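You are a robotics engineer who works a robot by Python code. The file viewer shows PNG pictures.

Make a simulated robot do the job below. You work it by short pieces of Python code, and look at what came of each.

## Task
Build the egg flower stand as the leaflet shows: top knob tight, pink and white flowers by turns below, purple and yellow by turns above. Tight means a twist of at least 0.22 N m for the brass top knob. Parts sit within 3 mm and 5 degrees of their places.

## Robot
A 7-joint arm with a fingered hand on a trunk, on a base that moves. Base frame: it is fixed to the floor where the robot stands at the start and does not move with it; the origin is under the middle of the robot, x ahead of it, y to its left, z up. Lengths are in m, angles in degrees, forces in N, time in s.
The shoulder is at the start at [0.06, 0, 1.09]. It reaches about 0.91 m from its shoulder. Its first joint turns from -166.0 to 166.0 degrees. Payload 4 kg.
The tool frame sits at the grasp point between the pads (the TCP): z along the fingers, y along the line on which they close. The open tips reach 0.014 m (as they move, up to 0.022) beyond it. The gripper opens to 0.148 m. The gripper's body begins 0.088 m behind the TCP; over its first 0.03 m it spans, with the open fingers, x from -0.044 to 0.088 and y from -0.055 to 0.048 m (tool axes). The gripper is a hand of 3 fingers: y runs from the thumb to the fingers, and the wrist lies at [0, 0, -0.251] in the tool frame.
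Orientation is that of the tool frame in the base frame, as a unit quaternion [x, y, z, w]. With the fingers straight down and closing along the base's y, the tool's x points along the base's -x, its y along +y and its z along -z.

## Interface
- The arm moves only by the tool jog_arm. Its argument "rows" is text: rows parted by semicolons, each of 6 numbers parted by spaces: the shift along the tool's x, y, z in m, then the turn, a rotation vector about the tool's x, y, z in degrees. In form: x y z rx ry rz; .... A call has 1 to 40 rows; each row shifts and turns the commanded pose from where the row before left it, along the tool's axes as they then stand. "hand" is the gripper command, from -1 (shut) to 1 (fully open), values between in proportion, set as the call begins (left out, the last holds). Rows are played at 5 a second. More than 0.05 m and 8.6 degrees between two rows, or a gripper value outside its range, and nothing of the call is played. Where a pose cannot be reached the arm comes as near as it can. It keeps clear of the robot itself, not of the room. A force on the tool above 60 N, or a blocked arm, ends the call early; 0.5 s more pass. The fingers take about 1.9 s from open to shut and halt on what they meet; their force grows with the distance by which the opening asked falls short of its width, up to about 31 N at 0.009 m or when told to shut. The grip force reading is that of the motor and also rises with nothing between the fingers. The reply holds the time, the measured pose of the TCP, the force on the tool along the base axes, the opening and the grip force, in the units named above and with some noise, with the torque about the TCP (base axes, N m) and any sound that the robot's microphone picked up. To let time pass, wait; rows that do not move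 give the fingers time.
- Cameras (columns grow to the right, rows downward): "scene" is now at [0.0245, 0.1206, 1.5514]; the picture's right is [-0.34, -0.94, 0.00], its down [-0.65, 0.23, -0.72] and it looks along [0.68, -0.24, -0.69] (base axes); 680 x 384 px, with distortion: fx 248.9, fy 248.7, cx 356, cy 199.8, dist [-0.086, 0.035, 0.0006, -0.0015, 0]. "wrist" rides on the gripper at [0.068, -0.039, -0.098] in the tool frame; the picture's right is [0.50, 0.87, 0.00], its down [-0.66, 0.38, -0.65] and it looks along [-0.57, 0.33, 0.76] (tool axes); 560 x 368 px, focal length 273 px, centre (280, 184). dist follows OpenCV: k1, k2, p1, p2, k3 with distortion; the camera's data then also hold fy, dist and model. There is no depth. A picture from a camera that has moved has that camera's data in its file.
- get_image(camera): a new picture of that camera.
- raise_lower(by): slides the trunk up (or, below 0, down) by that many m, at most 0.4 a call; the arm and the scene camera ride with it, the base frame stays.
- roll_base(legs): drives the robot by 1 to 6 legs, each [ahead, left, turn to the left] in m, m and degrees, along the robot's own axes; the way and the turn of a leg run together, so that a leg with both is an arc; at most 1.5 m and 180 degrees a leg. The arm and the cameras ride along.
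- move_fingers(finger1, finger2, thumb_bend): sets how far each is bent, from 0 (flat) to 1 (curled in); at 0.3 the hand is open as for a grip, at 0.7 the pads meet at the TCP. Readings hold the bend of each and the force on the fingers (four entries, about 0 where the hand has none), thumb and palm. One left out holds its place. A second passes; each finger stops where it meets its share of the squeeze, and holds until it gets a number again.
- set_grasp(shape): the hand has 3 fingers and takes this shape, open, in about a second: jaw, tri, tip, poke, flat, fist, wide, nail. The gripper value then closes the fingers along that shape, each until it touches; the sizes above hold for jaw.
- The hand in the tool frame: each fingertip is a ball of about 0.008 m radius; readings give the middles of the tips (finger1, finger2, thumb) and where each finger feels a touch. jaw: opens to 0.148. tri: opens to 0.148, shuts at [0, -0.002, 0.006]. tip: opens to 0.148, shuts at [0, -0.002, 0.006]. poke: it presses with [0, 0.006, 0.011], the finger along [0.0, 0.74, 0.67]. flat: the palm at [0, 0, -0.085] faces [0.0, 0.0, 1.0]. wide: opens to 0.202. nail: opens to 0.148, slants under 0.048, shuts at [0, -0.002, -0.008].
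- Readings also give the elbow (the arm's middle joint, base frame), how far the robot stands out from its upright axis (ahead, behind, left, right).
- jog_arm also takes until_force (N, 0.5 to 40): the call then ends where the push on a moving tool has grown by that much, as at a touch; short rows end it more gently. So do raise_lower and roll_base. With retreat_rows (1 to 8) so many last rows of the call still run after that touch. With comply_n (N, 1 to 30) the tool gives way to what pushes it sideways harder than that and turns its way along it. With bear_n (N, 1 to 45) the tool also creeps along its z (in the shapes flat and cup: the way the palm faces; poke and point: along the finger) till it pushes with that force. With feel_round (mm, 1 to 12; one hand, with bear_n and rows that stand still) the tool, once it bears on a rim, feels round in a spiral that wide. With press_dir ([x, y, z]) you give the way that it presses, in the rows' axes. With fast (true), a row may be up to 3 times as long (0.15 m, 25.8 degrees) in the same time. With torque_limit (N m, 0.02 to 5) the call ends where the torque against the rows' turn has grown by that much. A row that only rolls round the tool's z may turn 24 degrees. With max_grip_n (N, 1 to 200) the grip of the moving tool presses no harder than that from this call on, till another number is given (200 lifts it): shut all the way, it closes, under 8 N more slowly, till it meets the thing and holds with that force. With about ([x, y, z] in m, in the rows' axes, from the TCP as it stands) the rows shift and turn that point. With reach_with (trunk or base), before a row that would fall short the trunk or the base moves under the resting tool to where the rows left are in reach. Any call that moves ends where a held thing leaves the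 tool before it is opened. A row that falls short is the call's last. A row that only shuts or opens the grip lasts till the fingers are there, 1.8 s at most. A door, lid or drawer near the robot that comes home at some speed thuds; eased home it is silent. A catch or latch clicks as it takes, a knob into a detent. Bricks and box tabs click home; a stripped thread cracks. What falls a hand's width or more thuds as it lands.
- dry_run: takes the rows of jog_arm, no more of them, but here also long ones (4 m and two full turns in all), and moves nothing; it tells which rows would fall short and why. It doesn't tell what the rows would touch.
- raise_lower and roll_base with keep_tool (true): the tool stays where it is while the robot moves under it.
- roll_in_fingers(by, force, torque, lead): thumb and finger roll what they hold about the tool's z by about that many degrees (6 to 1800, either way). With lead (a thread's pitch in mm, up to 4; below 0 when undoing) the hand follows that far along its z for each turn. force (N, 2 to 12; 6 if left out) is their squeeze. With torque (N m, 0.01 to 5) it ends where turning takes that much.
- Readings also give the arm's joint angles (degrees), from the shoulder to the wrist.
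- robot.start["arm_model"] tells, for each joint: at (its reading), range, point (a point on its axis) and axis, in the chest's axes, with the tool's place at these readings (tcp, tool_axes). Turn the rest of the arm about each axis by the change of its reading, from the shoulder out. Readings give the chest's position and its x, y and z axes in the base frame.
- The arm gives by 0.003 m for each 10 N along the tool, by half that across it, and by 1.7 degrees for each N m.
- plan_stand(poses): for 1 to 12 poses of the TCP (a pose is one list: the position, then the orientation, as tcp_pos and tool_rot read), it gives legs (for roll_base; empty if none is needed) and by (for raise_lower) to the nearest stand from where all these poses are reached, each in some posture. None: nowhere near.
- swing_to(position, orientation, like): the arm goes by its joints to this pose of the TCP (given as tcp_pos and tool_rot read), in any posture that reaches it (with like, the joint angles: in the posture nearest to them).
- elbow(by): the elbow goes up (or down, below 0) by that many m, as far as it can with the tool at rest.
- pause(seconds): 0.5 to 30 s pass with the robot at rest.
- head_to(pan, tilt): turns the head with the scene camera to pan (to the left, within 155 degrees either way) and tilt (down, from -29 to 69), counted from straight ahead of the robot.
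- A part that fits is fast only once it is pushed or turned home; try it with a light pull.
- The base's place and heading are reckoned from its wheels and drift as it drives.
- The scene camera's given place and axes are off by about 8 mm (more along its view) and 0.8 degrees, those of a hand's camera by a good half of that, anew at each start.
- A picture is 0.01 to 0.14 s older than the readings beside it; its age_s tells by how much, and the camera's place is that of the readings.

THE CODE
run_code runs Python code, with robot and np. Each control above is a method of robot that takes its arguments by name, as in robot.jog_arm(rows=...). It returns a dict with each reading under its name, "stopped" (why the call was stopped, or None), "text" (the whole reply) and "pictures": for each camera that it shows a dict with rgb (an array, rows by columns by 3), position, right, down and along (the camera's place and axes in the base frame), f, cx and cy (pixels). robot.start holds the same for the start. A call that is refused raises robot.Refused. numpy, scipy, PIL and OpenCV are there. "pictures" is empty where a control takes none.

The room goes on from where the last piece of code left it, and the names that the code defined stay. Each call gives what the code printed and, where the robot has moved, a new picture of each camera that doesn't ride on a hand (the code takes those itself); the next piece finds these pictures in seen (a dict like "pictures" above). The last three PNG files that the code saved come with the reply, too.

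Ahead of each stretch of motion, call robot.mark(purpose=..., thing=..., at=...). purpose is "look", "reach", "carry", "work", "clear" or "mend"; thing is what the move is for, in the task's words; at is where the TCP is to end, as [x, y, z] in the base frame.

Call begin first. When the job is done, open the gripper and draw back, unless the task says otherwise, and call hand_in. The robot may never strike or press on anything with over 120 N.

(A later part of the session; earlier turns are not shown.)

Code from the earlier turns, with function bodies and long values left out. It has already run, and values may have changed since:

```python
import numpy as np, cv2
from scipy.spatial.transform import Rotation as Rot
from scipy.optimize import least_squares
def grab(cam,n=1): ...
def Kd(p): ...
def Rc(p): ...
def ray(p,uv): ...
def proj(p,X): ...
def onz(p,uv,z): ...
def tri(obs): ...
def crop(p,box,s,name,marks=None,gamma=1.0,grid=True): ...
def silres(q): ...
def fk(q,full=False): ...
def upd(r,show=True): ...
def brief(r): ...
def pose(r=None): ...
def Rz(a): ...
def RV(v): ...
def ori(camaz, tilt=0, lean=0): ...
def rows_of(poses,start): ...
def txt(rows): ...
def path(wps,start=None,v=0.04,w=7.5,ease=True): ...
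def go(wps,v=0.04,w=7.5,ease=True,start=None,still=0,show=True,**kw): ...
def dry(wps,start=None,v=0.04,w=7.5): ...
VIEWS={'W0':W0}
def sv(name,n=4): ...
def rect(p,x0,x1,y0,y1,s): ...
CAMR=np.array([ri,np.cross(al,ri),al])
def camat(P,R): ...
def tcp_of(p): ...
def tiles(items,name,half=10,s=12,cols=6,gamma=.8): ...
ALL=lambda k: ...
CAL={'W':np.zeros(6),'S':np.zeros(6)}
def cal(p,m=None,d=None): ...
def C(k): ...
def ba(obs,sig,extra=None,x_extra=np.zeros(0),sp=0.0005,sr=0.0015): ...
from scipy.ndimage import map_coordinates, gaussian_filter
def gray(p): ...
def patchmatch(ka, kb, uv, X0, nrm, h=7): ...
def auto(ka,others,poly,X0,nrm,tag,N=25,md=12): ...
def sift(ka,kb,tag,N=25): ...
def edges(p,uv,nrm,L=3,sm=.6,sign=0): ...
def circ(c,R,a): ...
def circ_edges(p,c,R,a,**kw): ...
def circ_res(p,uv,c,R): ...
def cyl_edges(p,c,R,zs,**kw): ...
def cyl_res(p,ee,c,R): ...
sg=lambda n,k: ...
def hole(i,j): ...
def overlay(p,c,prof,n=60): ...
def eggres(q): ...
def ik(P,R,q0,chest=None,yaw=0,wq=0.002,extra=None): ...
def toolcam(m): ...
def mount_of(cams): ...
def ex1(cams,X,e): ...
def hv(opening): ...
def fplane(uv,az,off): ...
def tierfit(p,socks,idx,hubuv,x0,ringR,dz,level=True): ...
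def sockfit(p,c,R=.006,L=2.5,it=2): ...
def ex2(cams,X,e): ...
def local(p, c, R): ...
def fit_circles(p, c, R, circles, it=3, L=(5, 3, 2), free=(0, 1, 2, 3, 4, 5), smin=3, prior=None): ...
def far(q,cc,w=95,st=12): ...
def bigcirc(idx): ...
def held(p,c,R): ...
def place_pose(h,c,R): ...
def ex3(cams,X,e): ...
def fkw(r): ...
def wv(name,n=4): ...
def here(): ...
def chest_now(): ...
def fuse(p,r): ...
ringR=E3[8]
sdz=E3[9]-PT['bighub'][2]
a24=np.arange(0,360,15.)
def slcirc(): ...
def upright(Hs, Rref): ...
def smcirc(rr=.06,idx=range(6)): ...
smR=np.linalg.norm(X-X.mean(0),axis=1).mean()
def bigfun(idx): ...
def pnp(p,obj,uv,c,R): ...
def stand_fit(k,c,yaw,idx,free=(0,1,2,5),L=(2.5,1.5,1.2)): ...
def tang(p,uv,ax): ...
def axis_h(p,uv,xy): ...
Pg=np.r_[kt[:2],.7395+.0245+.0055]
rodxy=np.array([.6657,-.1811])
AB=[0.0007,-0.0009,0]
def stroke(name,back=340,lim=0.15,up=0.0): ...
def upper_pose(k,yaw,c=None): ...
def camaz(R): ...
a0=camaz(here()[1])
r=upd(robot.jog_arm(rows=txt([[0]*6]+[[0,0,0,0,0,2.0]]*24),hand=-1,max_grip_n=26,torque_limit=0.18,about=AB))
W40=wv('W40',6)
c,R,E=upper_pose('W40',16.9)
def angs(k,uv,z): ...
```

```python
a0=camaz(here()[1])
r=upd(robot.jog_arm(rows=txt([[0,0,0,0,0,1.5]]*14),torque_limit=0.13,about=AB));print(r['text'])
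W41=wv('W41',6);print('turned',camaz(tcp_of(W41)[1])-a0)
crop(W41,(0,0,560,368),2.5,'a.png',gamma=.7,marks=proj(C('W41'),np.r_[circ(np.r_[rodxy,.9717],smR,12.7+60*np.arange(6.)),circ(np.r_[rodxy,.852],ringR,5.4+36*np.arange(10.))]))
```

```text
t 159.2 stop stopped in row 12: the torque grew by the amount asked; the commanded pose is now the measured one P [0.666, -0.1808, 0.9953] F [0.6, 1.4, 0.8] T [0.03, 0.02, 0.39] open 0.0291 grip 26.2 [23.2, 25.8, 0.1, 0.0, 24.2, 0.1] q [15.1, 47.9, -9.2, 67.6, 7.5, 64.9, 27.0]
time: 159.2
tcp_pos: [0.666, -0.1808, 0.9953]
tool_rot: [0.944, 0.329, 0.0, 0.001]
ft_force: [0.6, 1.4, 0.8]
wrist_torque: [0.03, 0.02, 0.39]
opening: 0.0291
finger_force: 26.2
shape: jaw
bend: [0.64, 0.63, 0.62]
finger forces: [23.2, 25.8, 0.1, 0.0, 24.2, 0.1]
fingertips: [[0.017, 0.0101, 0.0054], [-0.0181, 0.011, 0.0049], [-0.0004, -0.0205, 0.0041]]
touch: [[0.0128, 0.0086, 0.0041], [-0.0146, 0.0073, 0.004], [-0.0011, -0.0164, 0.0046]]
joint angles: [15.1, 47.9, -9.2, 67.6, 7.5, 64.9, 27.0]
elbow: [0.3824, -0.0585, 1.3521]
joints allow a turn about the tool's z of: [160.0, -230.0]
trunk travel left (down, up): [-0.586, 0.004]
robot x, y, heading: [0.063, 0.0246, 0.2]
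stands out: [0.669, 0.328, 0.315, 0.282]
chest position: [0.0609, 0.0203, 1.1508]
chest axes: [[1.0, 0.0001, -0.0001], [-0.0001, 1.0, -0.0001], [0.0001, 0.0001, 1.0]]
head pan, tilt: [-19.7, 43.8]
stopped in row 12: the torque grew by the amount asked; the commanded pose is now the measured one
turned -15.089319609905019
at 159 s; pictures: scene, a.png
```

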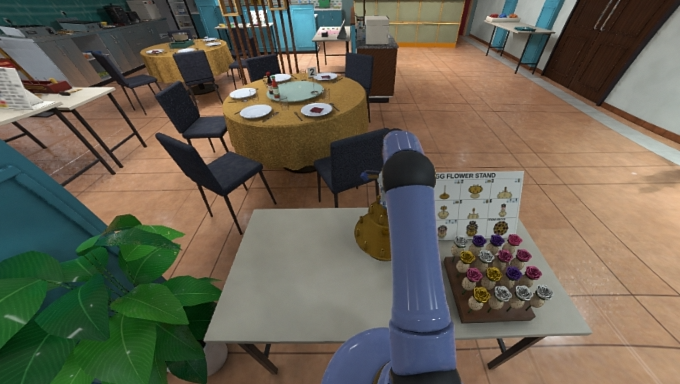

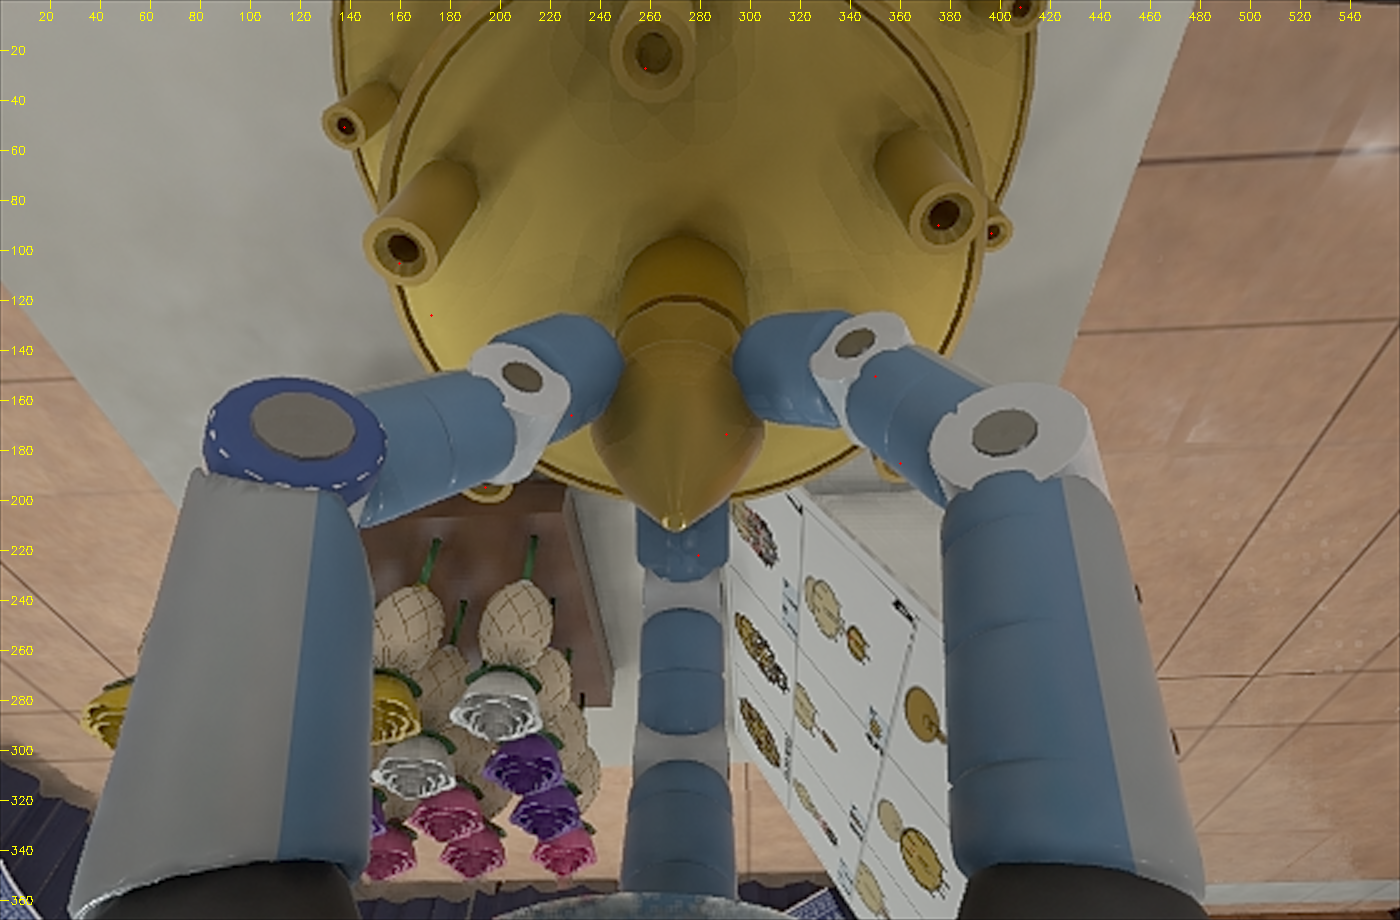

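```python
robot.mark(purpose='clear',thing='top knob',at=[0.64,-0.20,1.08])
r=upd(robot.jog_arm(rows=txt(np.zeros((2,6))),hand=hv(.056)));print(r['fingertips'])
W42=wv('W42',6)
st=here()
r=go([(st[0]+[0,0,.045],st[1]),((0.645,-0.195,1.075),st[1])],start=st,v=.03)
W43=wv('W43',8);S43=sv('S43',6)
crop(W43,(0,0,560,368),2.5,'a.png',gamma=.7,marks=proj(C('W43'),np.r_[circ(np.r_[rodxy,.9717],smR,12.7+60*np.arange(6.)),circ(np.r_[rodxy,.852],ringR,5.4+36*np.arange(10.))]))
tc=toolcam(CAL['W'])
for n,uv,az,off in [('f1 open distal',(463,93),30,.0085),('f1 open mid',(478.5,165.5),30,.0095),('f1 .55 distal',(376.3,124),30,.0085),('f1 .55 mid',(439,167),30,.0095),('f1 .62 distal',(342,136.5),30,.0085),('f1 .62 mid',(402,172.5),30,.0095),
   ('th .55 distal',(177.3,137.3),270,.0085),('th .55 mid',(83.5,165.5),270,.012),('f1 base',(435,355),30,0),('f1 tipvis open',(463,86),30,0),('f1 tipvis .55',(345,132.5),30,0)]:
    print(n,fplane(uv,az,off)*1000)
print('camera in tool',tc['position'])
```

```text
t 160.7 stop None P [0.666, -0.181, 0.9951] F [-0.2, -0.3, -0.1] T [0.01, 0.0, 0.0] open 0.0562 grip 0.1 [0.1, 0.0, 0.0, 0.1, 0.0, 0.0] q [15.1, 48.0, -9.3, 67.6, 7.6, 64.9, 27.6]
[[0.0318, 0.0173, 0.0057], [-0.0312, 0.0178, 0.0062], [0.0003, -0.0357, 0.0064]]
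t 162.1 stop None P [0.6443, -0.1961, 1.0758] F [-0.1, 0.5, 0.3] T [0.03, 0.02, -0.02] open 0.0565 grip 0.1 [0.0, 0.0, 0.0, 0.1, 0.0, 0.0] q [16.8, 40.8, -10.1, 66.1, 6.9, 73.5, 25.7]
   err mm [-0.7 -1.1  0.8] deg [ 0.0612 -0.0478 -0.035 ]
f1 open distal [ 78.5928 -14.4556]
f1 open mid [ 67.0005 -46.8204]
f1 .55 distal [51.18  -9.821]
f1 .55 mid [ 59.5544 -42.551 ]
f1 .62 distal [38.07   -7.7616]
f1 .62 mid [ 50.8252 -39.4202]
th .55 distal [ 43.6195 -12.795 ]
th .55 mid [ 59.7866 -44.6693]
f1 base [ 40.8235 -81.7165]
f1 tipvis open [85.2973  1.7311]
f1 tipvis .55 [38.9468  7.1055]
camera in tool [ 0.0734 -0.0378 -0.1005]
at 162 s; pictures: scene, a.png
```

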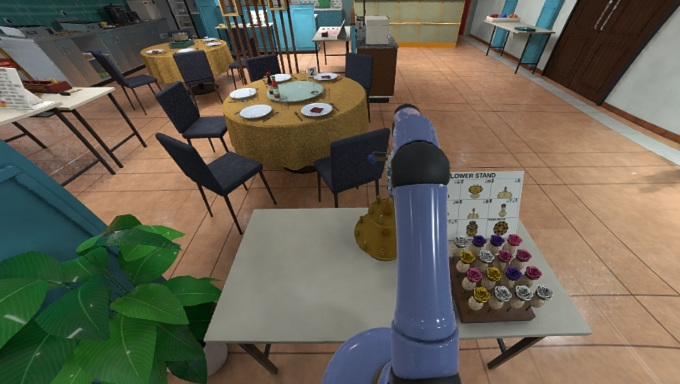

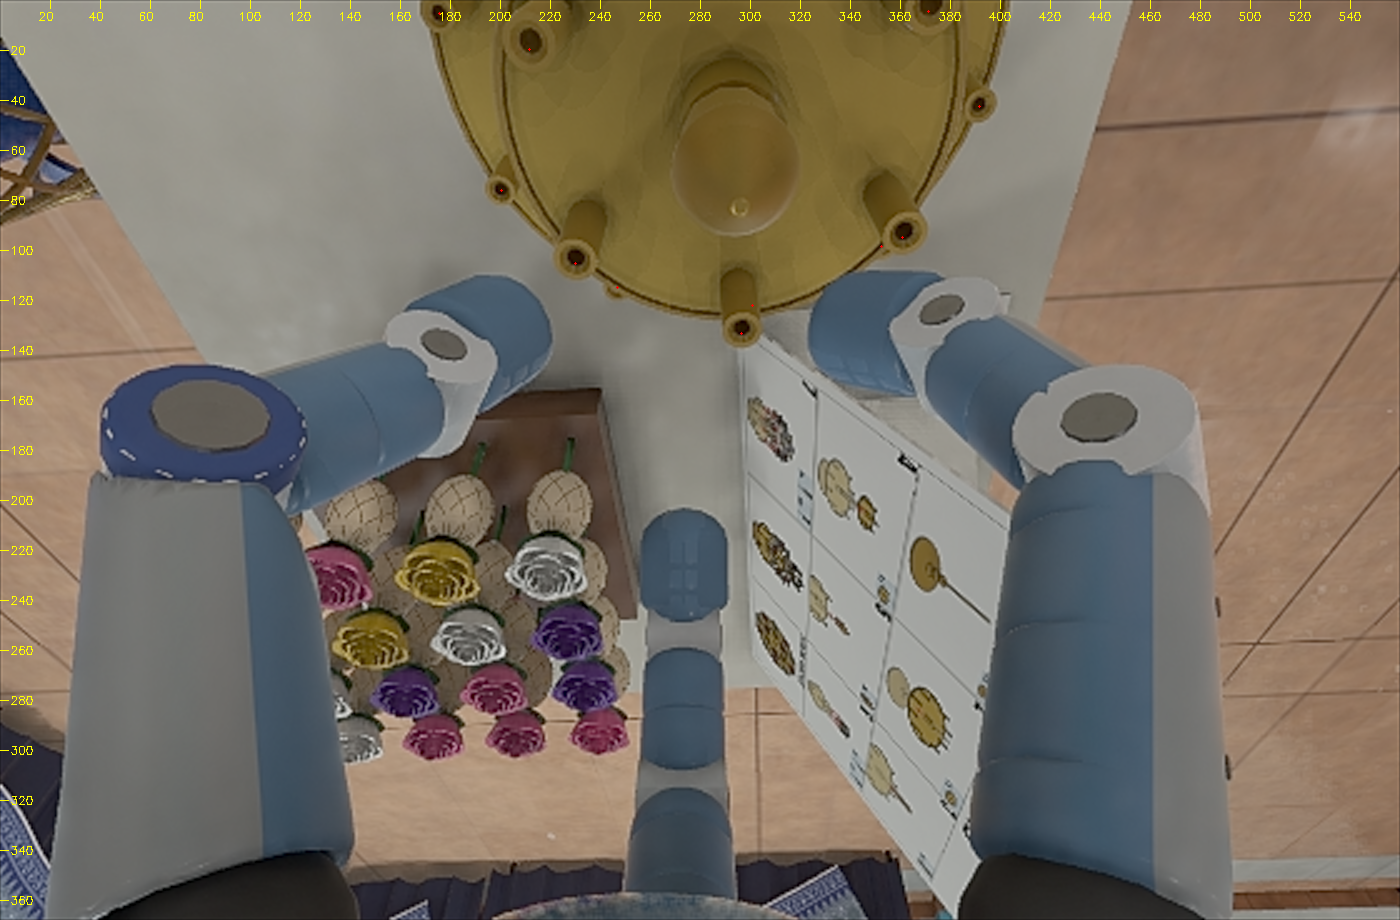

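```python
crop(W42,(0,0,560,368),2.5,'a.png',gamma=.7)
obs43=[(230.3,103.6),(296.6,131.7),(361.7,93),(212.5,17.3)]
X=onz(C('W43'),np.array(obs43),.9717);print(np.degrees(np.arctan2(*(X[:,:2]-rodxy)[:,::-1].T)))
obj=circ([0,0,sdz],smR,60.*np.array([3,4,5,2]))
c,R,e=pnp(C('W43'),obj,obs43,np.r_[rodxy,.968],Rz(12.7));print(c,Rot.from_matrix(R).as_rotvec(degrees=True),e)
c,R,E,m=fit_circles(C('W43'),c,R,[(o,.0047,a24) for o in obj]+[(o,.0062,a24) for o in obj[:3]],L=(1.5,1.2));print('W43',c,Rot.from_matrix(R).as_rotvec(degrees=True),m)
crop(W43,(170,0,410,150),6,'b.png',gamma=.7,marks=E)
obs41=[(161.2,99.7),(261.3,22),(377.7,87)];obj=circ([0,0,sdz],smR,60.*np.array([2,1,0]))
c,R,e=pnp(C('W41'),obj,obs41,c,R);c,R,E,m=fit_circles(C('W41'),c,R,[(o,.0047,a24) for o in obj]+[(o,.0062,a24) for o in obj]+[((0,0,0),.0158,lambda q,cc:far(q,cc,50,10)+180)],L=(1.5,1.2));print('W41',c,Rot.from_matrix(R).as_rotvec(degrees=True),m)
print('knob tip',tri([(C('W43'),(296,82.8)),(C('W41'),(270,209.3))]))
```

```text
[-167.9693 -106.8099  -46.0397  131.2826]
[ 0.6668 -0.1804  0.9678] [ 0.139   0.3552 12.4861] 0.16209864045305267
W43 [ 0.6666 -0.1795  0.9696] [-0.6005  0.3937 12.6904] 0.1980781745518461
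W41 [ 0.6671 -0.1798  0.9689] [-1.4464 -0.3027 12.1985] 0.25326512075636737
knob tip (array([ 0.6663, -0.1802,  1.0175]), [array([0.2, 0. ]), array([-0.3, -0.1])])
at 162 s; pictures: a.png, b.png
```

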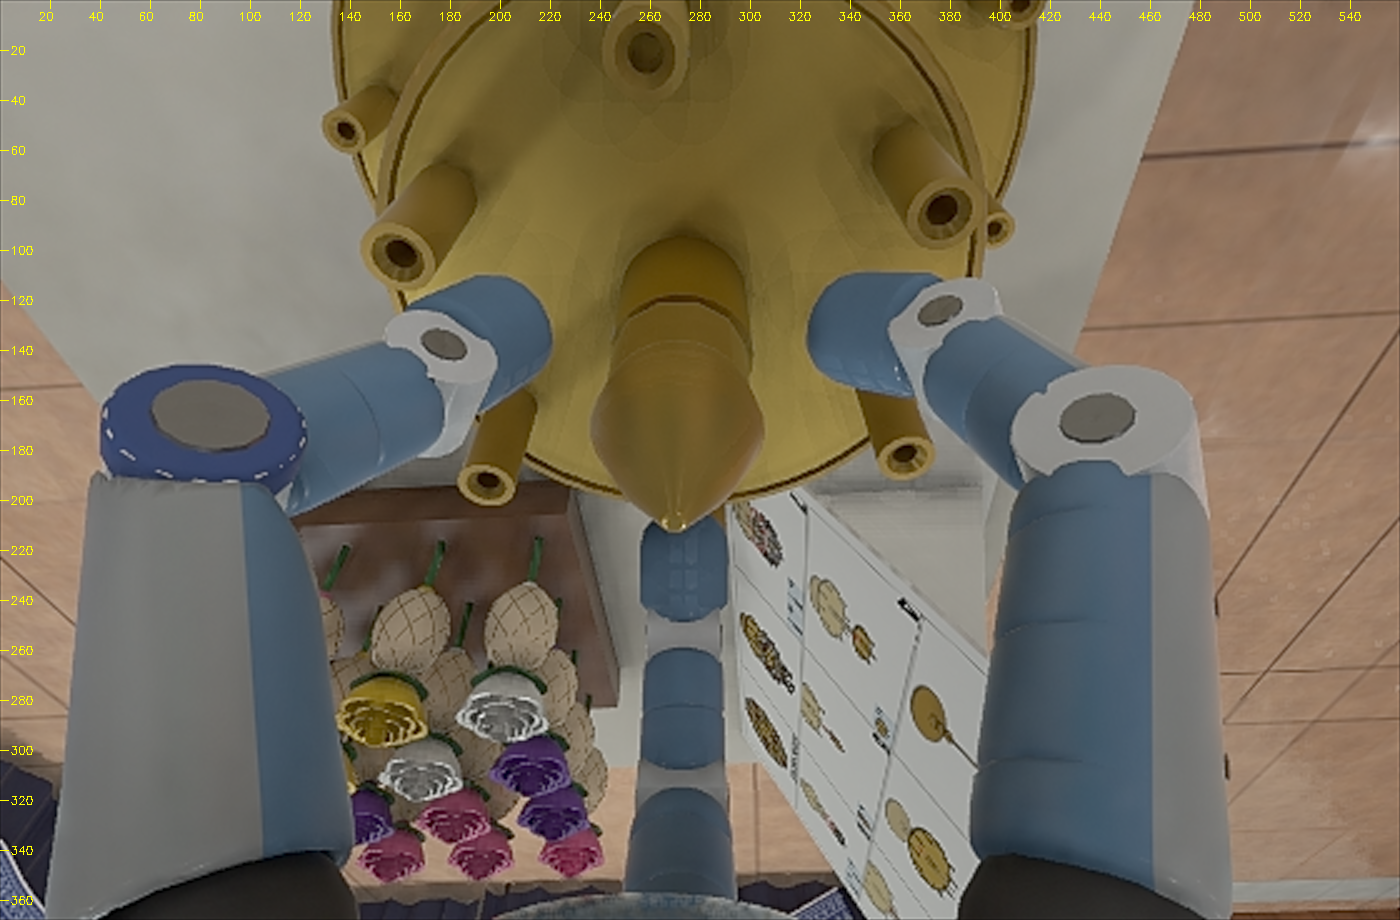

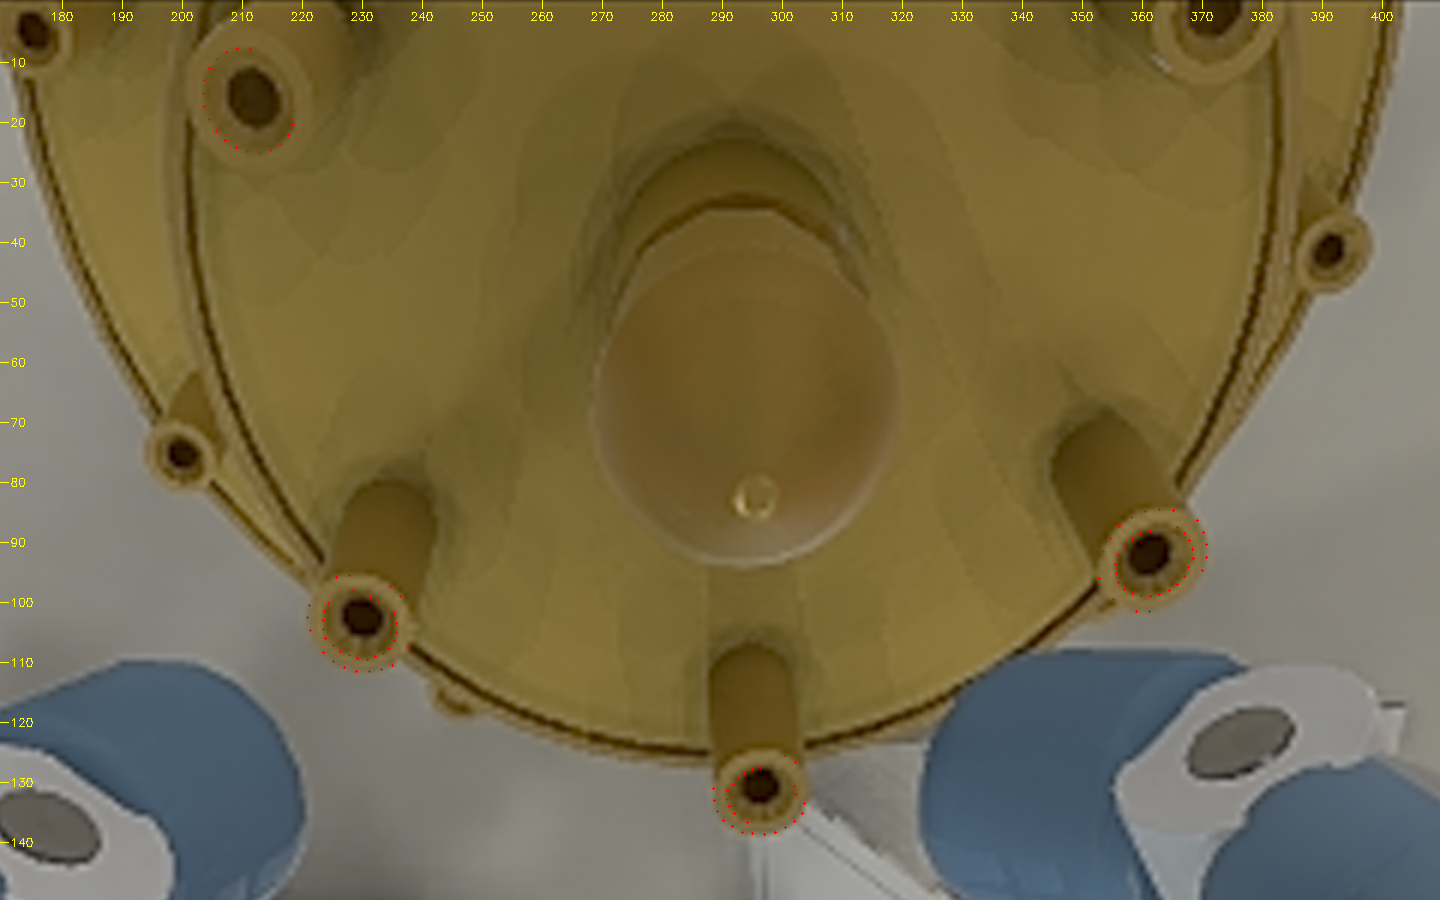

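```python
W42=VIEWS['W42']
crop(W42,(120,205,250,310),11,'a.png',gamma=.7)
crop(W43,(120,165,260,310),8,'b.png',gamma=.7)
```

```text
at 162 s; pictures: a.png, b.png
```

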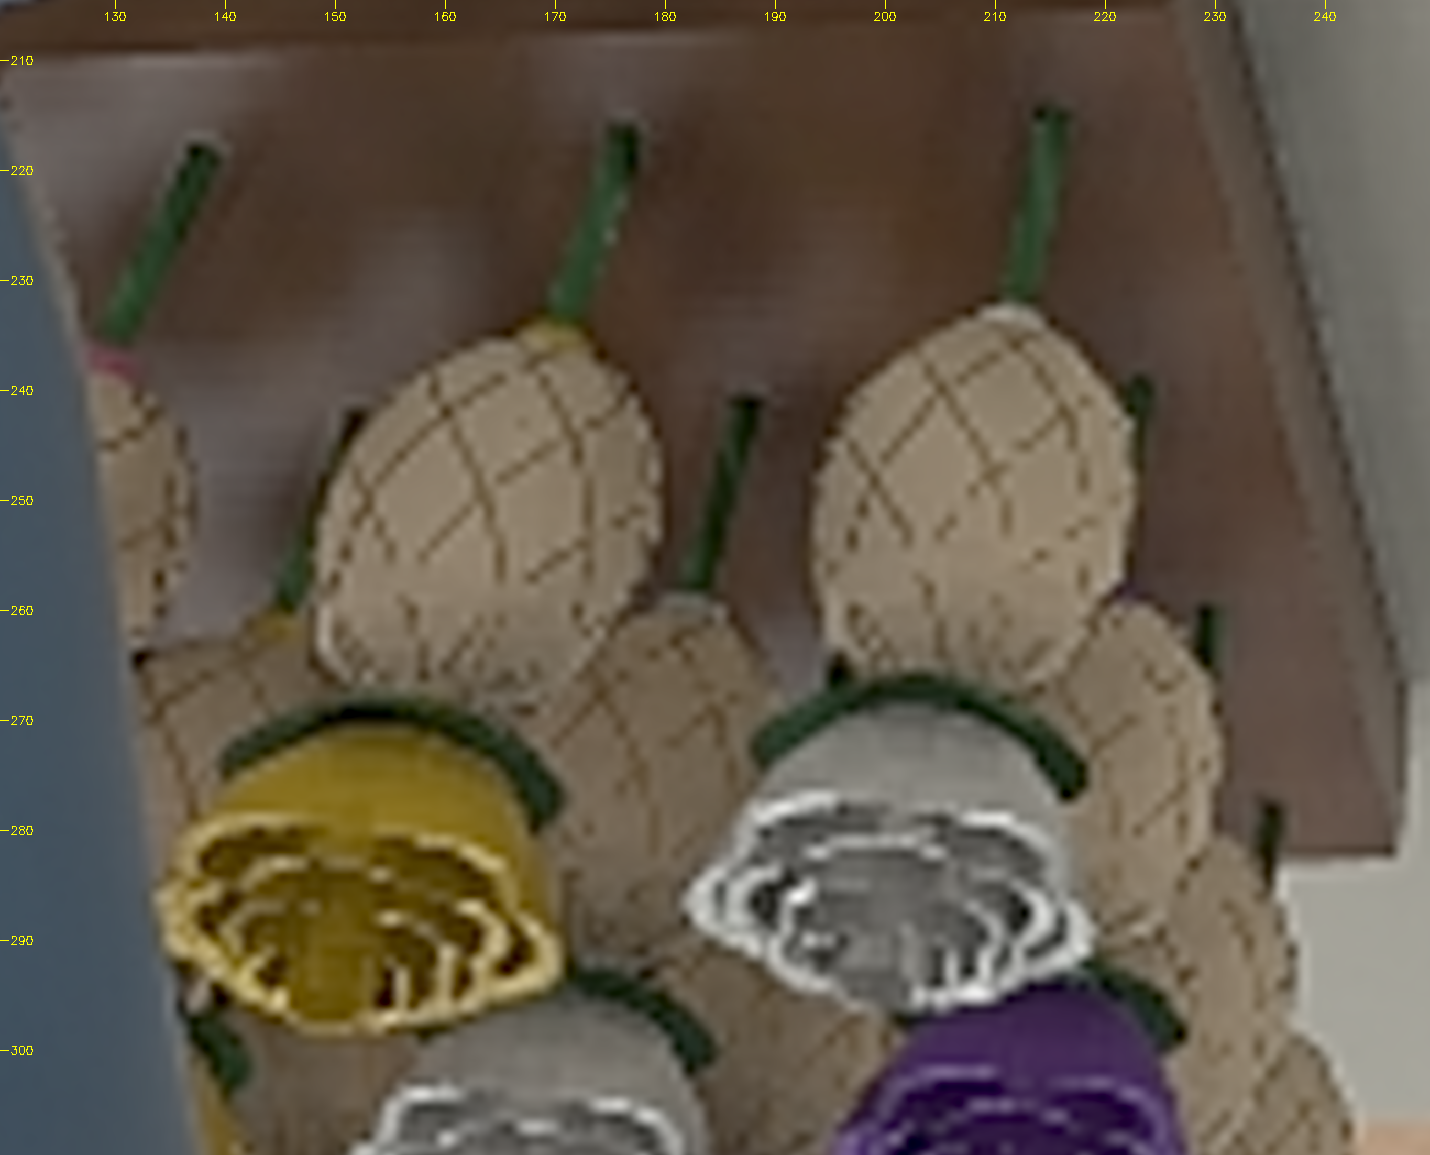

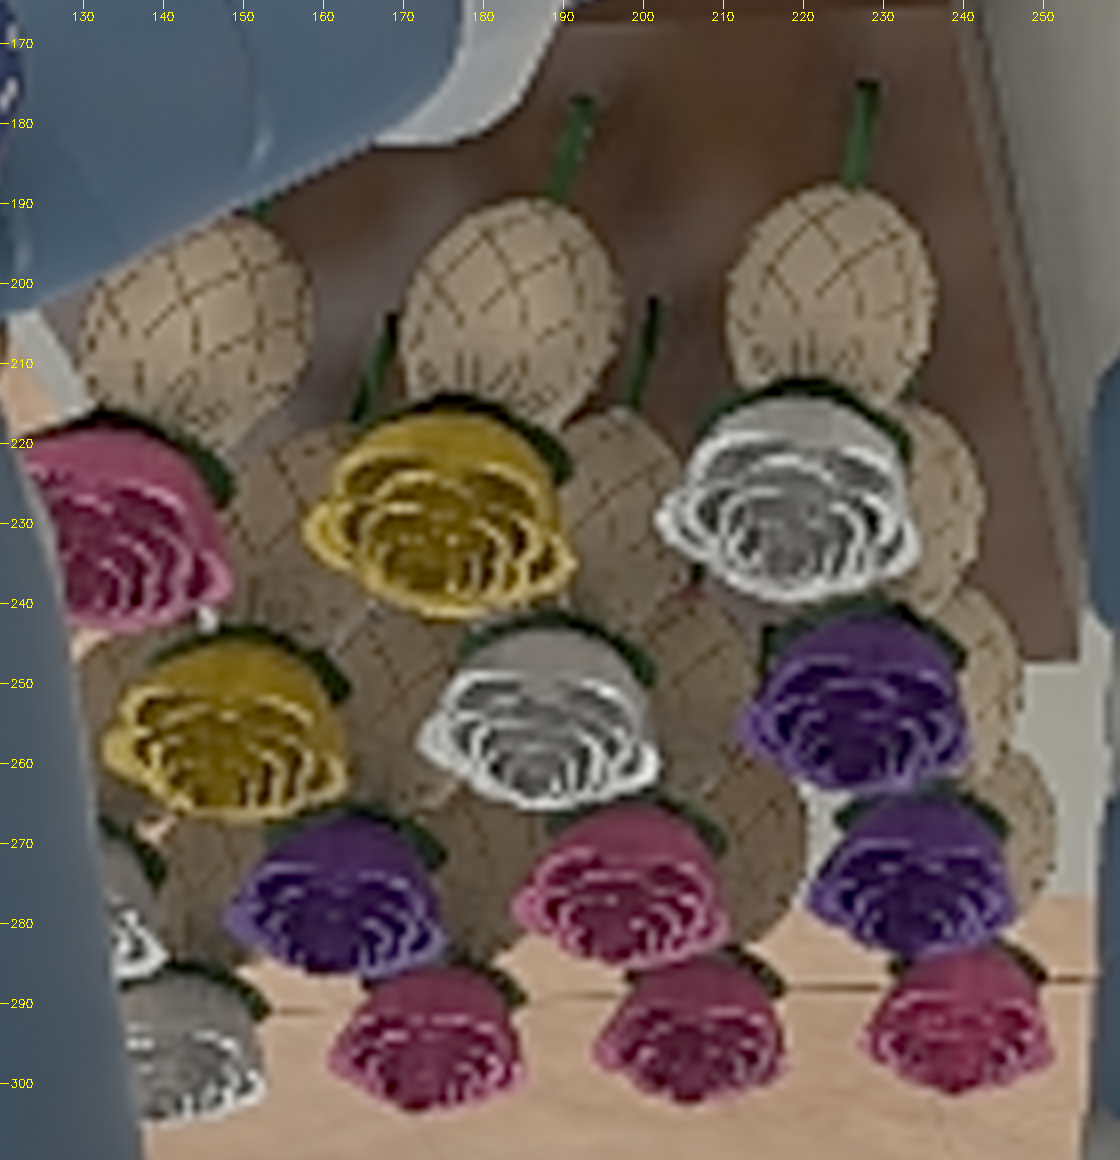

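```python
HO={'00':{'W42':(215.0,215.2),'W43':(228.0,175.6),'W2':(109.0,25)},'10':{'W42':(176.3,216.8),'W43':(192.6,177.4)},'20':{'W42':(138.2,218.8)},'11':{'W42':(187.3,241.3),'W43':(201.4,202.5)},'01':{'W42':(223.3,239.5)},'02':{'W42':(229.4,260.3)},'03':{'W42':(235.2,277.8)},
'30':{'W0':(211.4,141.0)},'31':{'W0':(174.0,109.7)},'33':{'W0':(74.7,28.1)},'12':{'W1':(222.5,9.5)},'02 ':{'W1':(243.3,59)}}
def gridpt(g,i,j):
    a=np.radians(g[3]*100);ei=np.array([np.cos(a),np.sin(a),0]);ej=np.array([np.sin(a),-np.cos(a),0]);return g[:3]+g[4]*((3-i)*ei+j*ej)
s=least_squares(lambda g:np.concatenate([proj(C(k),gridpt(g,int(n[0]),int(n[1])))-uv for n,o in HO.items() for k,uv in o.items()]),[.2747,-.3228,.775,-.187,.068],x_scale=1e-3);GRID=s.x;print(GRID,s.fun.round(1))
def hz(p,uv,xy,z0): h,r_=axis_h(p,uv,xy);return round(h+.7395-z0,4),round(r_,4)
for nm,ij,L in [('W42',(0,0),[(212,233),(193.7,252),(222.8,247),(188.3,272.5),(218.2,275.5),(182,286.5),(218.6,289.5),(200.5,289)]),('W42',(1,0),[(170,234),(148.2,256),(179.6,249),(139.8,274),(170.7,277.5),(134,287),(170.5,292),(152,291.5)])]:
    print([hz(C(nm),uv,gridpt(GRID,*ij)[:2],GRID[2]) for uv in L])
for ij,o in [((0,0),{'W1':(356.5,107.5),'W43':(218.3,234.3),'W42':(200.7,291)}),((1,0),{'W1':(354.5,47),'W43':(173.3,236.5),'W0':(130.5,252)}),((1,1),{'W1':(277.5,66),'W43':(186.5,261.5)}),((0,1),{'W1':(294,120.5),'W43':(226.3,259.5)}),((1,2),{'W1':(210,83),'W43':(196,281.5)}),((2,1),{'W0':(105,205),'W43':(146.5,262.5)})]:
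    X,e=tri([(C(k),uv) for k,uv in o.items()]);print(ij,(X-gridpt(GRID,*ij)).round(4),e)
```

```text
[ 0.2746 -0.3224  0.7748 -0.1866  0.0681] [ 0.3 -0.1 -0.  -0.2 -0.2 -0.4  0.1  0.  -0.2 -0.2 -0.3 -0.2  0.1 -0.2 -0.1  0.1 -0.2  0.1  0.2 -0.1 -0.1 -0.1  0.2 -0.1 -0.   0.2 -0.   0.3 -0.2  0.4 -0.6
  0.4]
[(np.float64(0.0387), np.float64(0.0013)), (np.float64(0.0797), np.float64(0.0185)), (np.float64(0.0624), np.float64(0.0223)), (np.float64(0.1135), np.float64(0.0182)), (np.float64(0.1114), np.float64(0.0232)), (np.float64(0.1349), np.float64(0.0212)), (np.float64(0.1322), np.float64(0.0271)), (np.float64(0.1341), np.float64(0.0031))]
[(np.float64(0.0374), np.float64(0.0001)), (np.float64(0.0851), np.float64(0.0178)), (np.float64(0.0605), np.float64(0.0217)), (np.float64(0.1148), np.float64(0.0188)), (np.float64(0.1098), np.float64(0.0222)), (np.float64(0.1341), np.float64(0.0192)), (np.float64(0.1309), np.float64(0.0279)), (np.float64(0.1346), np.float64(0.0044))]
(0, 0) [ 0.0053 -0.0004  0.14  ] [array([-0. , -0.4]), array([ 0.1, -0.8]), array([0. , 1.2])]
(1, 0) [0.0042 0.0002 0.1394] [array([-0.9, -2. ]), array([-0.3, -1.5]), array([-2.1,  1.8])]
(1, 1) [ 0.0052 -0.0004  0.1405] [array([-0.2,  0.4]), array([-0.1, -0.1])]
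(0, 1) [0.005  0.0002 0.1407] [array([ 0.2, -0.4]), array([0.2, 0.2])]
(1, 2) [0.0047 0.0009 0.14  ] [array([ 0.3, -0.8]), array([0.3, 0.4])]
(2, 1) [0.0053 0.0009 0.1394] [array([-1.2,  0.3]), array([-0.4, -0.6])]
at 162 s; pictures: none, as the robot has not moved
```

```python
def poly_sdf(poly):
    A=np.array(poly,float);B=np.roll(A,-1,0);D=B-A;L=(D**2).sum(1)
    keep=~((A[:,0]==0)&(B[:,0]==0))
    def f(r,z):
        Q=np.stack([r,z],-1)[...,None,:]-A;t=np.clip((Q*D).sum(-1)/L,0,1);d=np.linalg.norm(Q-t[...,None]*D,axis=-1)[...,keep].min(-1)
        zz=z[...,None];cr=((A[:,1]>zz)!=(B[:,1]>zz))&(r[...,None]<A[:,0]+(zz-A[:,1])*D[:,0]/np.where(D[:,1]==0,1e-12,D[:,1]))
        return np.where(cr.sum(-1)%2==1,-d,d)
    return f
egg=[(.0212*np.cos(a),.075+.032*np.sin(a)) for a in np.radians(np.linspace(-80,75,9))]
FL=[(0,-.03),(.002,-.03),(.002,.037),(.005,.039)]+egg+[(.005,.110),(.0205,.111),(.0205,.115),(.019,.118),(.0235,.134),(.021,.138),(.008,.142),(0,.142)]
_fl=poly_sdf(FL)
from scipy.interpolate import RegularGridInterpolator as RGI
def tab(f,rm,z0,z1,d=.001):
    rs=np.arange(0,rm,d);zs=np.arange(z0,z1,d);T=np.array([f(np.full(len(zs),r_)+1e-9,zs) for r_ in rs])
    def g(r,z):
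        i=np.clip(r/d,0,len(rs)-1);j=np.clip((z-z0)/d,0,len(zs)-1)
        return map_coordinates(T,[i,j],order=1)+np.maximum(0,np.maximum(r-rs[-1],np.maximum(z0-z,z-zs[-1])))*.5
    return g
fl_sdf=tab(_fl,.12,-.1,.24)
STD=[(0,.739),(.088,.739),(.088,.748),(.018,.77),(.018,.814),(.130,.814),(.130,.821),(.121,.821),(.121,.852),(.107,.852),(.107,.819),(.016,.819),(.016,.933),(.075,.933),(.075,.941),(.066,.941),(.066,.972),(.052,.972),(.052,.939),(.016,.939),(.016,1.0),(.002,1.018),(0,1.018)]
st_sdf=tab(poly_sdf(STD),.25,.7,1.15)
CS=np.array([.6665,-.1803]);UYAW=12.5;LYAW=5.4;ZU=.9717;ZL=.852
def socket(t,k): return circ(np.r_[CS,ZU if t=='U' else ZL],smR if t=='U' else ringR,np.array([UYAW+60.*k if t=='U' else LYAW+36.*k]))[0]
COL=['WUUP','YWPP','PYUP','YWWW']
BOARD={(i,j):COL[i][j] for i in range(4) for j in range(4)};PLACED={}
LEAN=np.array([.030,.002])
LB=np.array([.6168,-.354,.741]);LT=np.array([.7597,-.3994,1.0043]);LE=np.array([-.308,-.951,0]);LU=(LT-LB)-((LT-LB)@LE)*LE;LH=np.linalg.norm(LU);LU/=LH
def env(X,board,placed,detail=False):
    out={}
    for ij in board:
        d=X-gridpt(GRID,*ij);out[ij]=fl_sdf(np.linalg.norm(d[:,:2]-np.clip(d[:,2:3],-.03,.142)*LEAN,axis=1),d[:,2])
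    for tk in placed:
        d=X-socket(*tk);out[tk]=fl_sdf(np.linalg.norm(d[:,:2],axis=1),d[:,2])-.002
    out['stand']=st_sdf(np.linalg.norm(X[:,:2]-CS,axis=1),X[:,2])
    d=X-LB;a=np.clip(d@LE,0,.42);b=np.clip(d@LU,0,LH);out['leaflet']=np.linalg.norm(d-a[:,None]*LE-b[:,None]*LU,axis=1)-.003
    out['table']=X[:,2]-.7395
    return out
def handsph(r):
    S=[]
    for az in (30,150,270):
        e=np.array([np.cos(np.radians(az)),np.sin(np.radians(az)),0]);th_=az==270
        J=[(r+.003,.0065,.0098),(r+.0155,-.009,.0098),(.0508+(r-.022)*.62,-.0394-(r-.022)*.22,.0135 if th_ else .012),(.041,-.082,.0145 if th_ else .0125)]
        for a,b in zip(J[:-1],J[1:]):
            for u in np.linspace(0,1,5)[:-1]:
                q=np.array(a)*(1-u)+np.array(b)*u;S.append(np.r_[e*q[0]+[0,0,q[1]],q[2]])
    for z,R_,rr in [(-.098,.036,.011),(-.112,.037,.011),(-.128,.037,.011),(-.15,.03,.013),(-.175,.03,.015),(-.205,.03,.025)]:
        for a in np.radians(np.arange(0,360,20)): S.append([R_*np.cos(a),R_*np.sin(a),z,rr])
    S+=[[0,0,-.105,.02],[0,0,-.251,.06],[.075,-.041,-.113,.024],[.055,-.03,-.122,.012]]
    return np.array(S)
FSPH=np.array([[0,0,h,.0022] for h in np.arange(-.028,.04,.008)]+[[0,0,.055,.014],[0,0,.066,.02],[0,0,.075,.0213],[0,0,.086,.02],[0,0,.097,.013]]+[[R_*np.cos(a),R_*np.sin(a),h,.005] for h,R_ in((.114,.016),(.124,.0155),(.134,.0185)) for a in np.radians(np.arange(0,360,30))])
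def clear(P,R,r,board,placed,Hf=None):
    S=handsph(r);X=P+S[:,:3]@R.T;rad=S[:,3]
    if Hf is not None: X=np.r_[X,P+(Hf[0]+FSPH[:,:3]@Hf[1].T)@R.T];rad=np.r_[rad,FSPH[:,3]]
    o={k:v-rad for k,v in env(X,board,placed).items()};k=min(o,key=lambda k:o[k].min());return o[k].min(),k,int(o[k].argmin())
HG=.126
def grasp_pose(base,R,lean=np.zeros(2)):
    return base+np.r_[lean*HG,HG]-R@[0,0,.0055]
SH=np.array([.24,-.03,1.15])
def reach(P,R): return np.linalg.norm(P-R[:,2]*.251-SH)
b=dict(BOARD)
for ij in [(3,0),(0,1),(1,0),(0,2),(2,1),(2,2)]:
    del b[ij];res=[(clear(grasp_pose(gridpt(GRID,*ij),ori(a),LEAN),ori(a),.033,b,{})[0],a) for a in range(-180,-60,5)]
    print(ij,[(a,round(c*1e3,1)) for c,a in res][::1],round(reach(grasp_pose(gridpt(GRID,*ij),ori(0)),ori(0)),3))
```

```text
(3, 0) [(-180, np.float64(12.5)), (-175, np.float64(8.6)), (-170, np.float64(4.9)), (-165, np.float64(1.3)), (-160, np.float64(-1.9)), (-155, np.float64(-4.6)), (-150, np.float64(-6.7)), (-145, np.float64(-8.1)), (-140, np.float64(-8.8)), (-135, np.float64(-8.6)), (-130, np.float64(-7.6)), (-125, np.float64(-5.9)), (-120, np.float64(-7.0)), (-115, np.float64(-8.4)), (-110, np.float64(-9.2)), (-105, np.float64(-9.0)), (-100, np.float64(-8.0)), (-95, np.float64(-6.3)), (-90, np.float64(-3.9)), (-85, np.float64(-1.0)), (-80, np.float64(2.4)), (-75, np.float64(6.0)), (-70, np.float64(9.8)), (-65, np.float64(13.7))] 0.295
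(0, 1) [(-180, np.float64(-6.9)), (-175, np.float64(-8.3)), (-170, np.float64(-9.0)), (-165, np.float64(-8.7)), (-160, np.float64(-7.6)), (-155, np.float64(-5.9)), (-150, np.float64(-3.5)), (-145, np.float64(-0.5)), (-140, np.float64(2.9)), (-135, np.float64(1.1)), (-130, np.float64(-2.1)), (-125, np.float64(-4.9)), (-120, np.float64(-7.0)), (-115, np.float64(-8.4)), (-110, np.float64(-9.2)), (-105, np.float64(-9.0)), (-100, np.float64(-8.0)), (-95, np.float64(-6.3)), (-90, np.float64(-7.2)), (-85, np.float64(-8.7)), (-80, np.float64(-9.3)), (-75, np.float64(-9.1)), (-70, np.float64(-8.0)), (-65, np.float64(-6.3))] 0.47
(1, 0) [(-180, np.float64(-3.9)), (-175, np.float64(-0.9)), (-170, np.float64(2.5)), (-165, np.float64(1.3)), (-160, np.float64(-1.9)), (-155, np.float64(-4.6)), (-150, np.float64(-6.7)), (-145, np.float64(-8.1)), (-140, np.float64(-8.8)), (-135, np.float64(-8.6)), (-130, np.float64(-7.6)), (-125, np.float64(-5.9)), (-120, np.float64(-7.0)), (-115, np.float64(-8.4)), (-110, np.float64(-9.2)), (-105, np.float64(-9.0)), (-100, np.float64(-8.0)), (-95, np.float64(-6.3)), (-90, np.float64(-7.2)), (-85, np.float64(-8.7)), (-80, np.float64(-9.3)), (-75, np.float64(-9.1)), (-70, np.float64(-8.0)), (-65, np.float64(-6.3))] 0.374
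(0, 2) [(-180, np.float64(-3.9)), (-175, np.float64(-0.9)), (-170, np.float64(2.5)), (-165, np.float64(6.2)), (-160, np.float64(10.0)), (-155, np.float64(13.9)), (-150, np.float64(12.3)), (-145, np.float64(8.4)), (-140, np.float64(4.7)), (-135, np.float64(1.1)), (-130, np.float64(-2.1)), (-125, np.float64(-4.9)), (-120, np.float64(-7.0)), (-115, np.float64(-8.4)), (-110, np.float64(-9.2)), (-105, np.float64(-9.0)), (-100, np.float64(-8.0)), (-95, np.float64(-6.3)), (-90, np.float64(-7.2)), (-85, np.float64(-8.7)), (-80, np.float64(-9.3)), (-75, np.float64(-9.1)), (-70, np.float64(-8.0)), (-65, np.float64(-6.3))] 0.521
(2, 1) [(-180, np.float64(-6.9)), (-175, np.float64(-8.3)), (-170, np.float64(-9.0)), (-165, np.float64(-8.7)), (-160, np.float64(-7.6)), (-155, np.float64(-5.9)), (-150, np.float64(-6.7)), (-145, np.float64(-8.1)), (-140, np.float64(-8.8)), (-135, np.float64(-8.6)), (-130, np.float64(-7.6)), (-125, np.float64(-5.9)), (-120, np.float64(-7.0)), (-115, np.float64(-8.4)), (-110, np.float64(-9.2)), (-105, np.float64(-9.0)), (-100, np.float64(-8.0)), (-95, np.float64(-6.3)), (-90, np.float64(-7.2)), (-85, np.float64(-8.7)), (-80, np.float64(-9.3)), (-75, np.float64(-9.1)), (-70, np.float64(-8.0)), (-65, np.float64(-6.3))] 0.387
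(2, 2) [(-180, np.float64(-3.9)), (-175, np.float64(-0.9)), (-170, np.float64(2.5)), (-165, np.float64(1.3)), (-160, np.float64(-1.9)), (-155, np.float64(-4.6)), (-150, np.float64(-6.7)), (-145, np.float64(-8.1)), (-140, np.float64(-8.8)), (-135, np.float64(-8.6)), (-130, np.float64(-7.6)), (-125, np.float64(-5.9)), (-120, np.float64(-7.0)), (-115, np.float64(-8.4)), (-110, np.float64(-9.2)), (-105, np.float64(-9.0)), (-100, np.float64(-8.0)), (-95, np.float64(-6.3)), (-90, np.float64(-7.2)), (-85, np.float64(-8.7)), (-80, np.float64(-9.3)), (-75, np.float64(-9.1)), (-70, np.float64(-8.0)), (-65, np.float64(-6.3))] 0.447
at 162 s; pictures: none, as the robot has not moved
```

```python
robot.mark(purpose='reach',thing='yellow flower',at=[0.279,-0.322,0.906])
r=upd(robot.roll_base(legs=[[0.118,-0.05,0]],keep_tool=True));print(r['text'])
W44=wv('W44',8);S44=sv('S44',6);print(W44['dfk'],chest_now())
mk=np.r_[[socket('U',k) for k in range(6)],[socket('L',k) for k in range(10)],[gridpt(GRID,i,j) for i in range(4) for j in range(4)]]
crop(W44,(100,0,440,310),3.6,'a.png',gamma=.7,marks=proj(C('W44'),mk))
```

```text
t 165.3 stop None P [0.6455, -0.1947, 1.0761] F [0.5, 0.7, 0.4] T [0.0, -0.02, 0.04] open 0.0565 grip 0.1 [0.0, 0.0, 0.1, 0.0, 0.0, 0.0] q [13.0, 18.7, -11.3, 102.0, 4.2, 59.5, 26.3]
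time: 165.3
tcp_pos: [0.6455, -0.1947, 1.0761]
tool_rot: [0.946, 0.324, 0.001, 0.0]
ft_force: [0.5, 0.7, 0.4]
wrist_torque: [0.0, -0.02, 0.04]
opening: 0.0565
finger_force: 0.1
shape: jaw
bend: [0.55, 0.55, 0.55]
finger forces: [0.0, 0.0, 0.1, 0.0, 0.0, 0.0]
fingertips: [[0.0318, 0.0173, 0.0057], [-0.0312, 0.0178, 0.0062], [0.0003, -0.0357, 0.0064]]
joint angles: [13.0, 18.7, -11.3, 102.0, 4.2, 59.5, 26.3]
elbow: [0.3779, -0.0689, 1.4598]
trunk travel left (down, up): [-0.586, 0.004]
robot x, y, heading: [0.1782, -0.0291, -0.3]
stands out: [0.539, 0.313, 0.315, 0.291]
chest position: [0.1788, -0.0293, 1.1506]
chest axes: [[1.0, 0.0013, 0.0004], [-0.0013, 1.0, 0.0], [-0.0004, 0.0, 1.0]]
head pan, tilt: [-19.7, 43.8]
[ 0.4751  0.526  -0.0601] (array([ 0.1784, -0.0291,  1.151 ]), array([[ 1.    , -0.0013, -0.0005],
       [ 0.0013,  1.    , -0.0001],
       [ 0.0005,  0.0001,  1.    ]]))
at 165 s; pictures: scene, a.png
```

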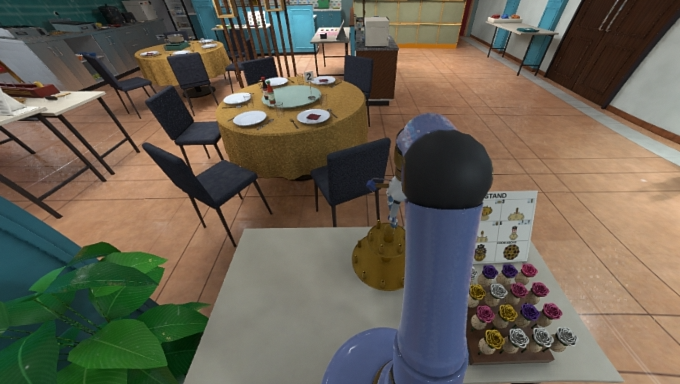

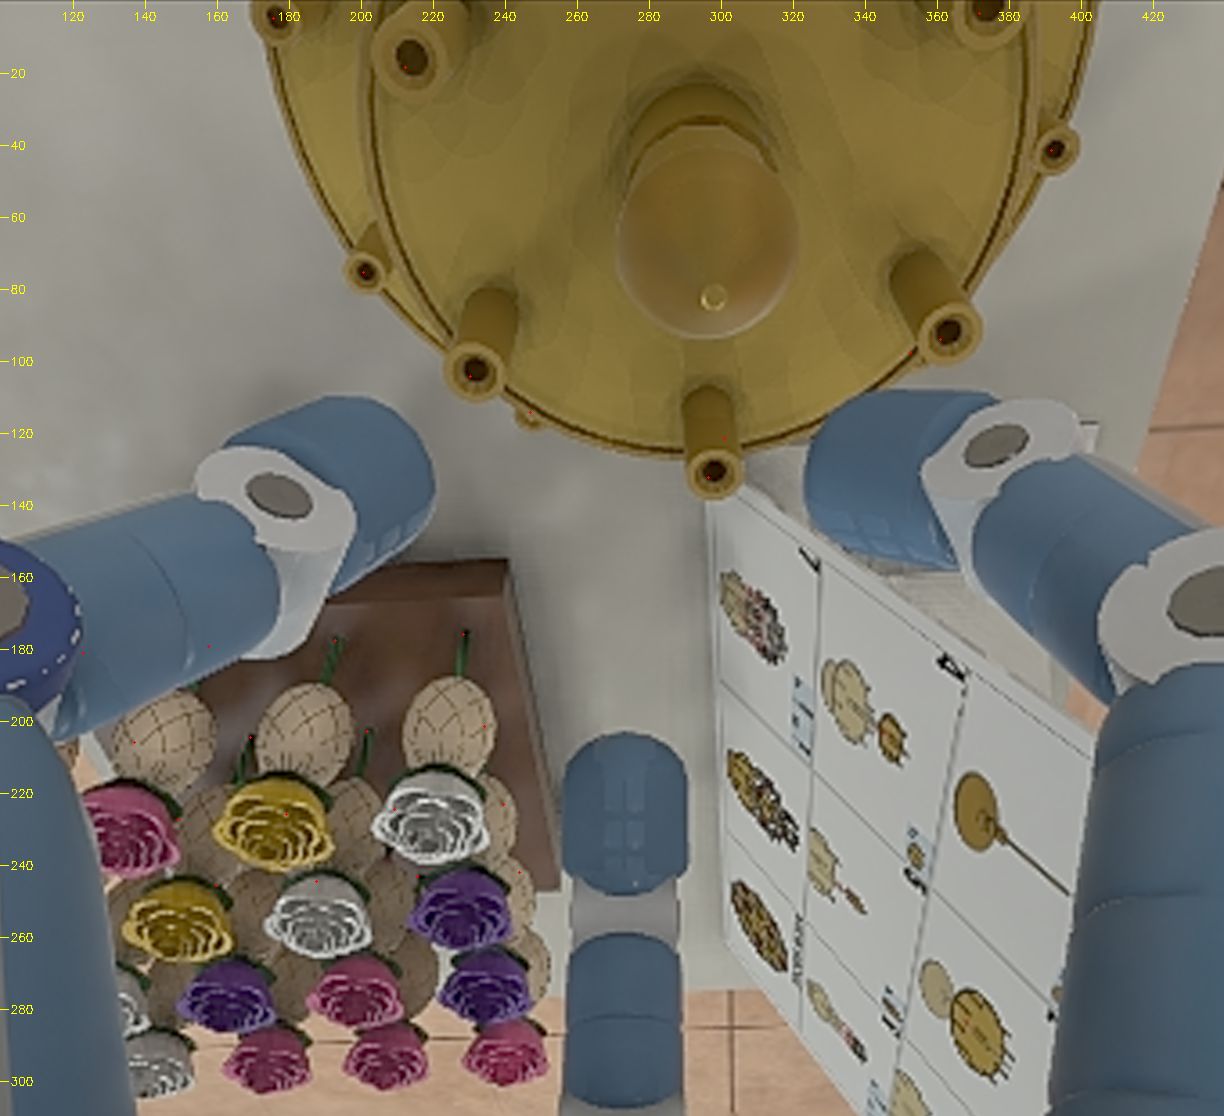

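```python
pts=np.r_[[socket('U',k) for k in (2,3,4,5)],[socket('L',k) for k in (0,5)],[gridpt(GRID,0,0),gridpt(GRID,1,0),gridpt(GRID,0,1)+[0,0,.135],gridpt(GRID,1,2)+[0,0,.135]]]
g43,g44=gaussian_filter(gray(W43),.7),gaussian_filter(gray(W44),.7);gg=np.stack(np.meshgrid(np.arange(-7,8.),np.arange(-7,8.)),-1).reshape(-1,2);U=[]
for X in pts:
    u=proj(C('W43'),X);A=map_coordinates(g43,(u+gg).T[::-1],order=1)
    def res(d): B=map_coordinates(g44,(u+gg+d).T[::-1],order=1);return (B-B.mean())/B.std()-(A-A.mean())/A.std()
    U.append(u+least_squares(res,[1.01,.01]).x)
def drift(x,X): return (X-np.r_[CS,0])@Rz(x[2]*100).T+np.r_[CS+x[:2],0]
s=least_squares(lambda x:np.r_[(proj(C('W44'),drift(x,pts))-U).ravel(),x[2]*500],[0,0,0],x_scale=1e-3);print(s.x,s.fun.round(1))
GRID[:3]=drift(s.x,GRID[None,:3])[0];GRID[3]+=s.x[2];CS=CS+s.x[:2];UYAW+=s.x[2]*100;LYAW+=s.x[2]*100;SH=np.array([.2385,-.029,1.151]);print(GRID,CS)
def check(ps,r,board,placed,Hf=None,sub=3):
    worst=(9,)
    for n,((P0,R0),(P1,R1)) in enumerate(zip(ps[:-1],ps[1:])):
        for u in np.arange(1,sub+1)/sub:
            R=R0@Rot.from_rotvec(Rot.from_matrix(R0.T@R1).as_rotvec()*u).as_matrix();c=clear(P0+(P1-P0)*u,R,r,board,placed,Hf)
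            if c[0]<worst[0]: worst=(round(c[0],4),c[1],c[2],'row',n)
    rr=[reach(*p) for p in ps];return worst,'reach',round(min(rr),3),round(max(rr),3)
def chk(wp,r,board,placed,Hf=None,start=None,**kw):
    ps,st=path(wp,start or here(),**kw);c=check([st]+ps,r,board,placed,Hf);print('check',c);return c[0][0]
Rp=ori(-182);Pg=grasp_pose(gridpt(GRID,3,0),Rp,LEAN)
for az in (-65,-185):
    Rp=ori(az);wp=[((0.45,-0.27,1.06),ori((az-112)/2)),(Pg+[0,0,.06],Rp)]
    chk(wp,.036,BOARD,{});dry(wp+[(Pg,Rp)],start=here());print(clear(Pg,Rp,.036,[ij for ij in BOARD if ij!=(3,0)],{}),Pg+Rp@[.075,-.041,-.113])
```

```text
code78:6: RuntimeWarning: invalid value encountered in divide
  def res(d): B=map_coordinates(g44,(u+gg+d).T[::-1],order=1);return (B-B.mean())/B.std()-(A-A.mean())/A.std()
Traceback (most recent call last):
  File "code78", line 7, in <module>
    U.append(u+least_squares(res,[1.01,.01]).x)
               ~~~~~~~~~~~~~^^^^^^^^^^^^^^^^
ValueError: Residuals are not finite in the initial point.
at 165 s; pictures: none, as the robot has not moved
```

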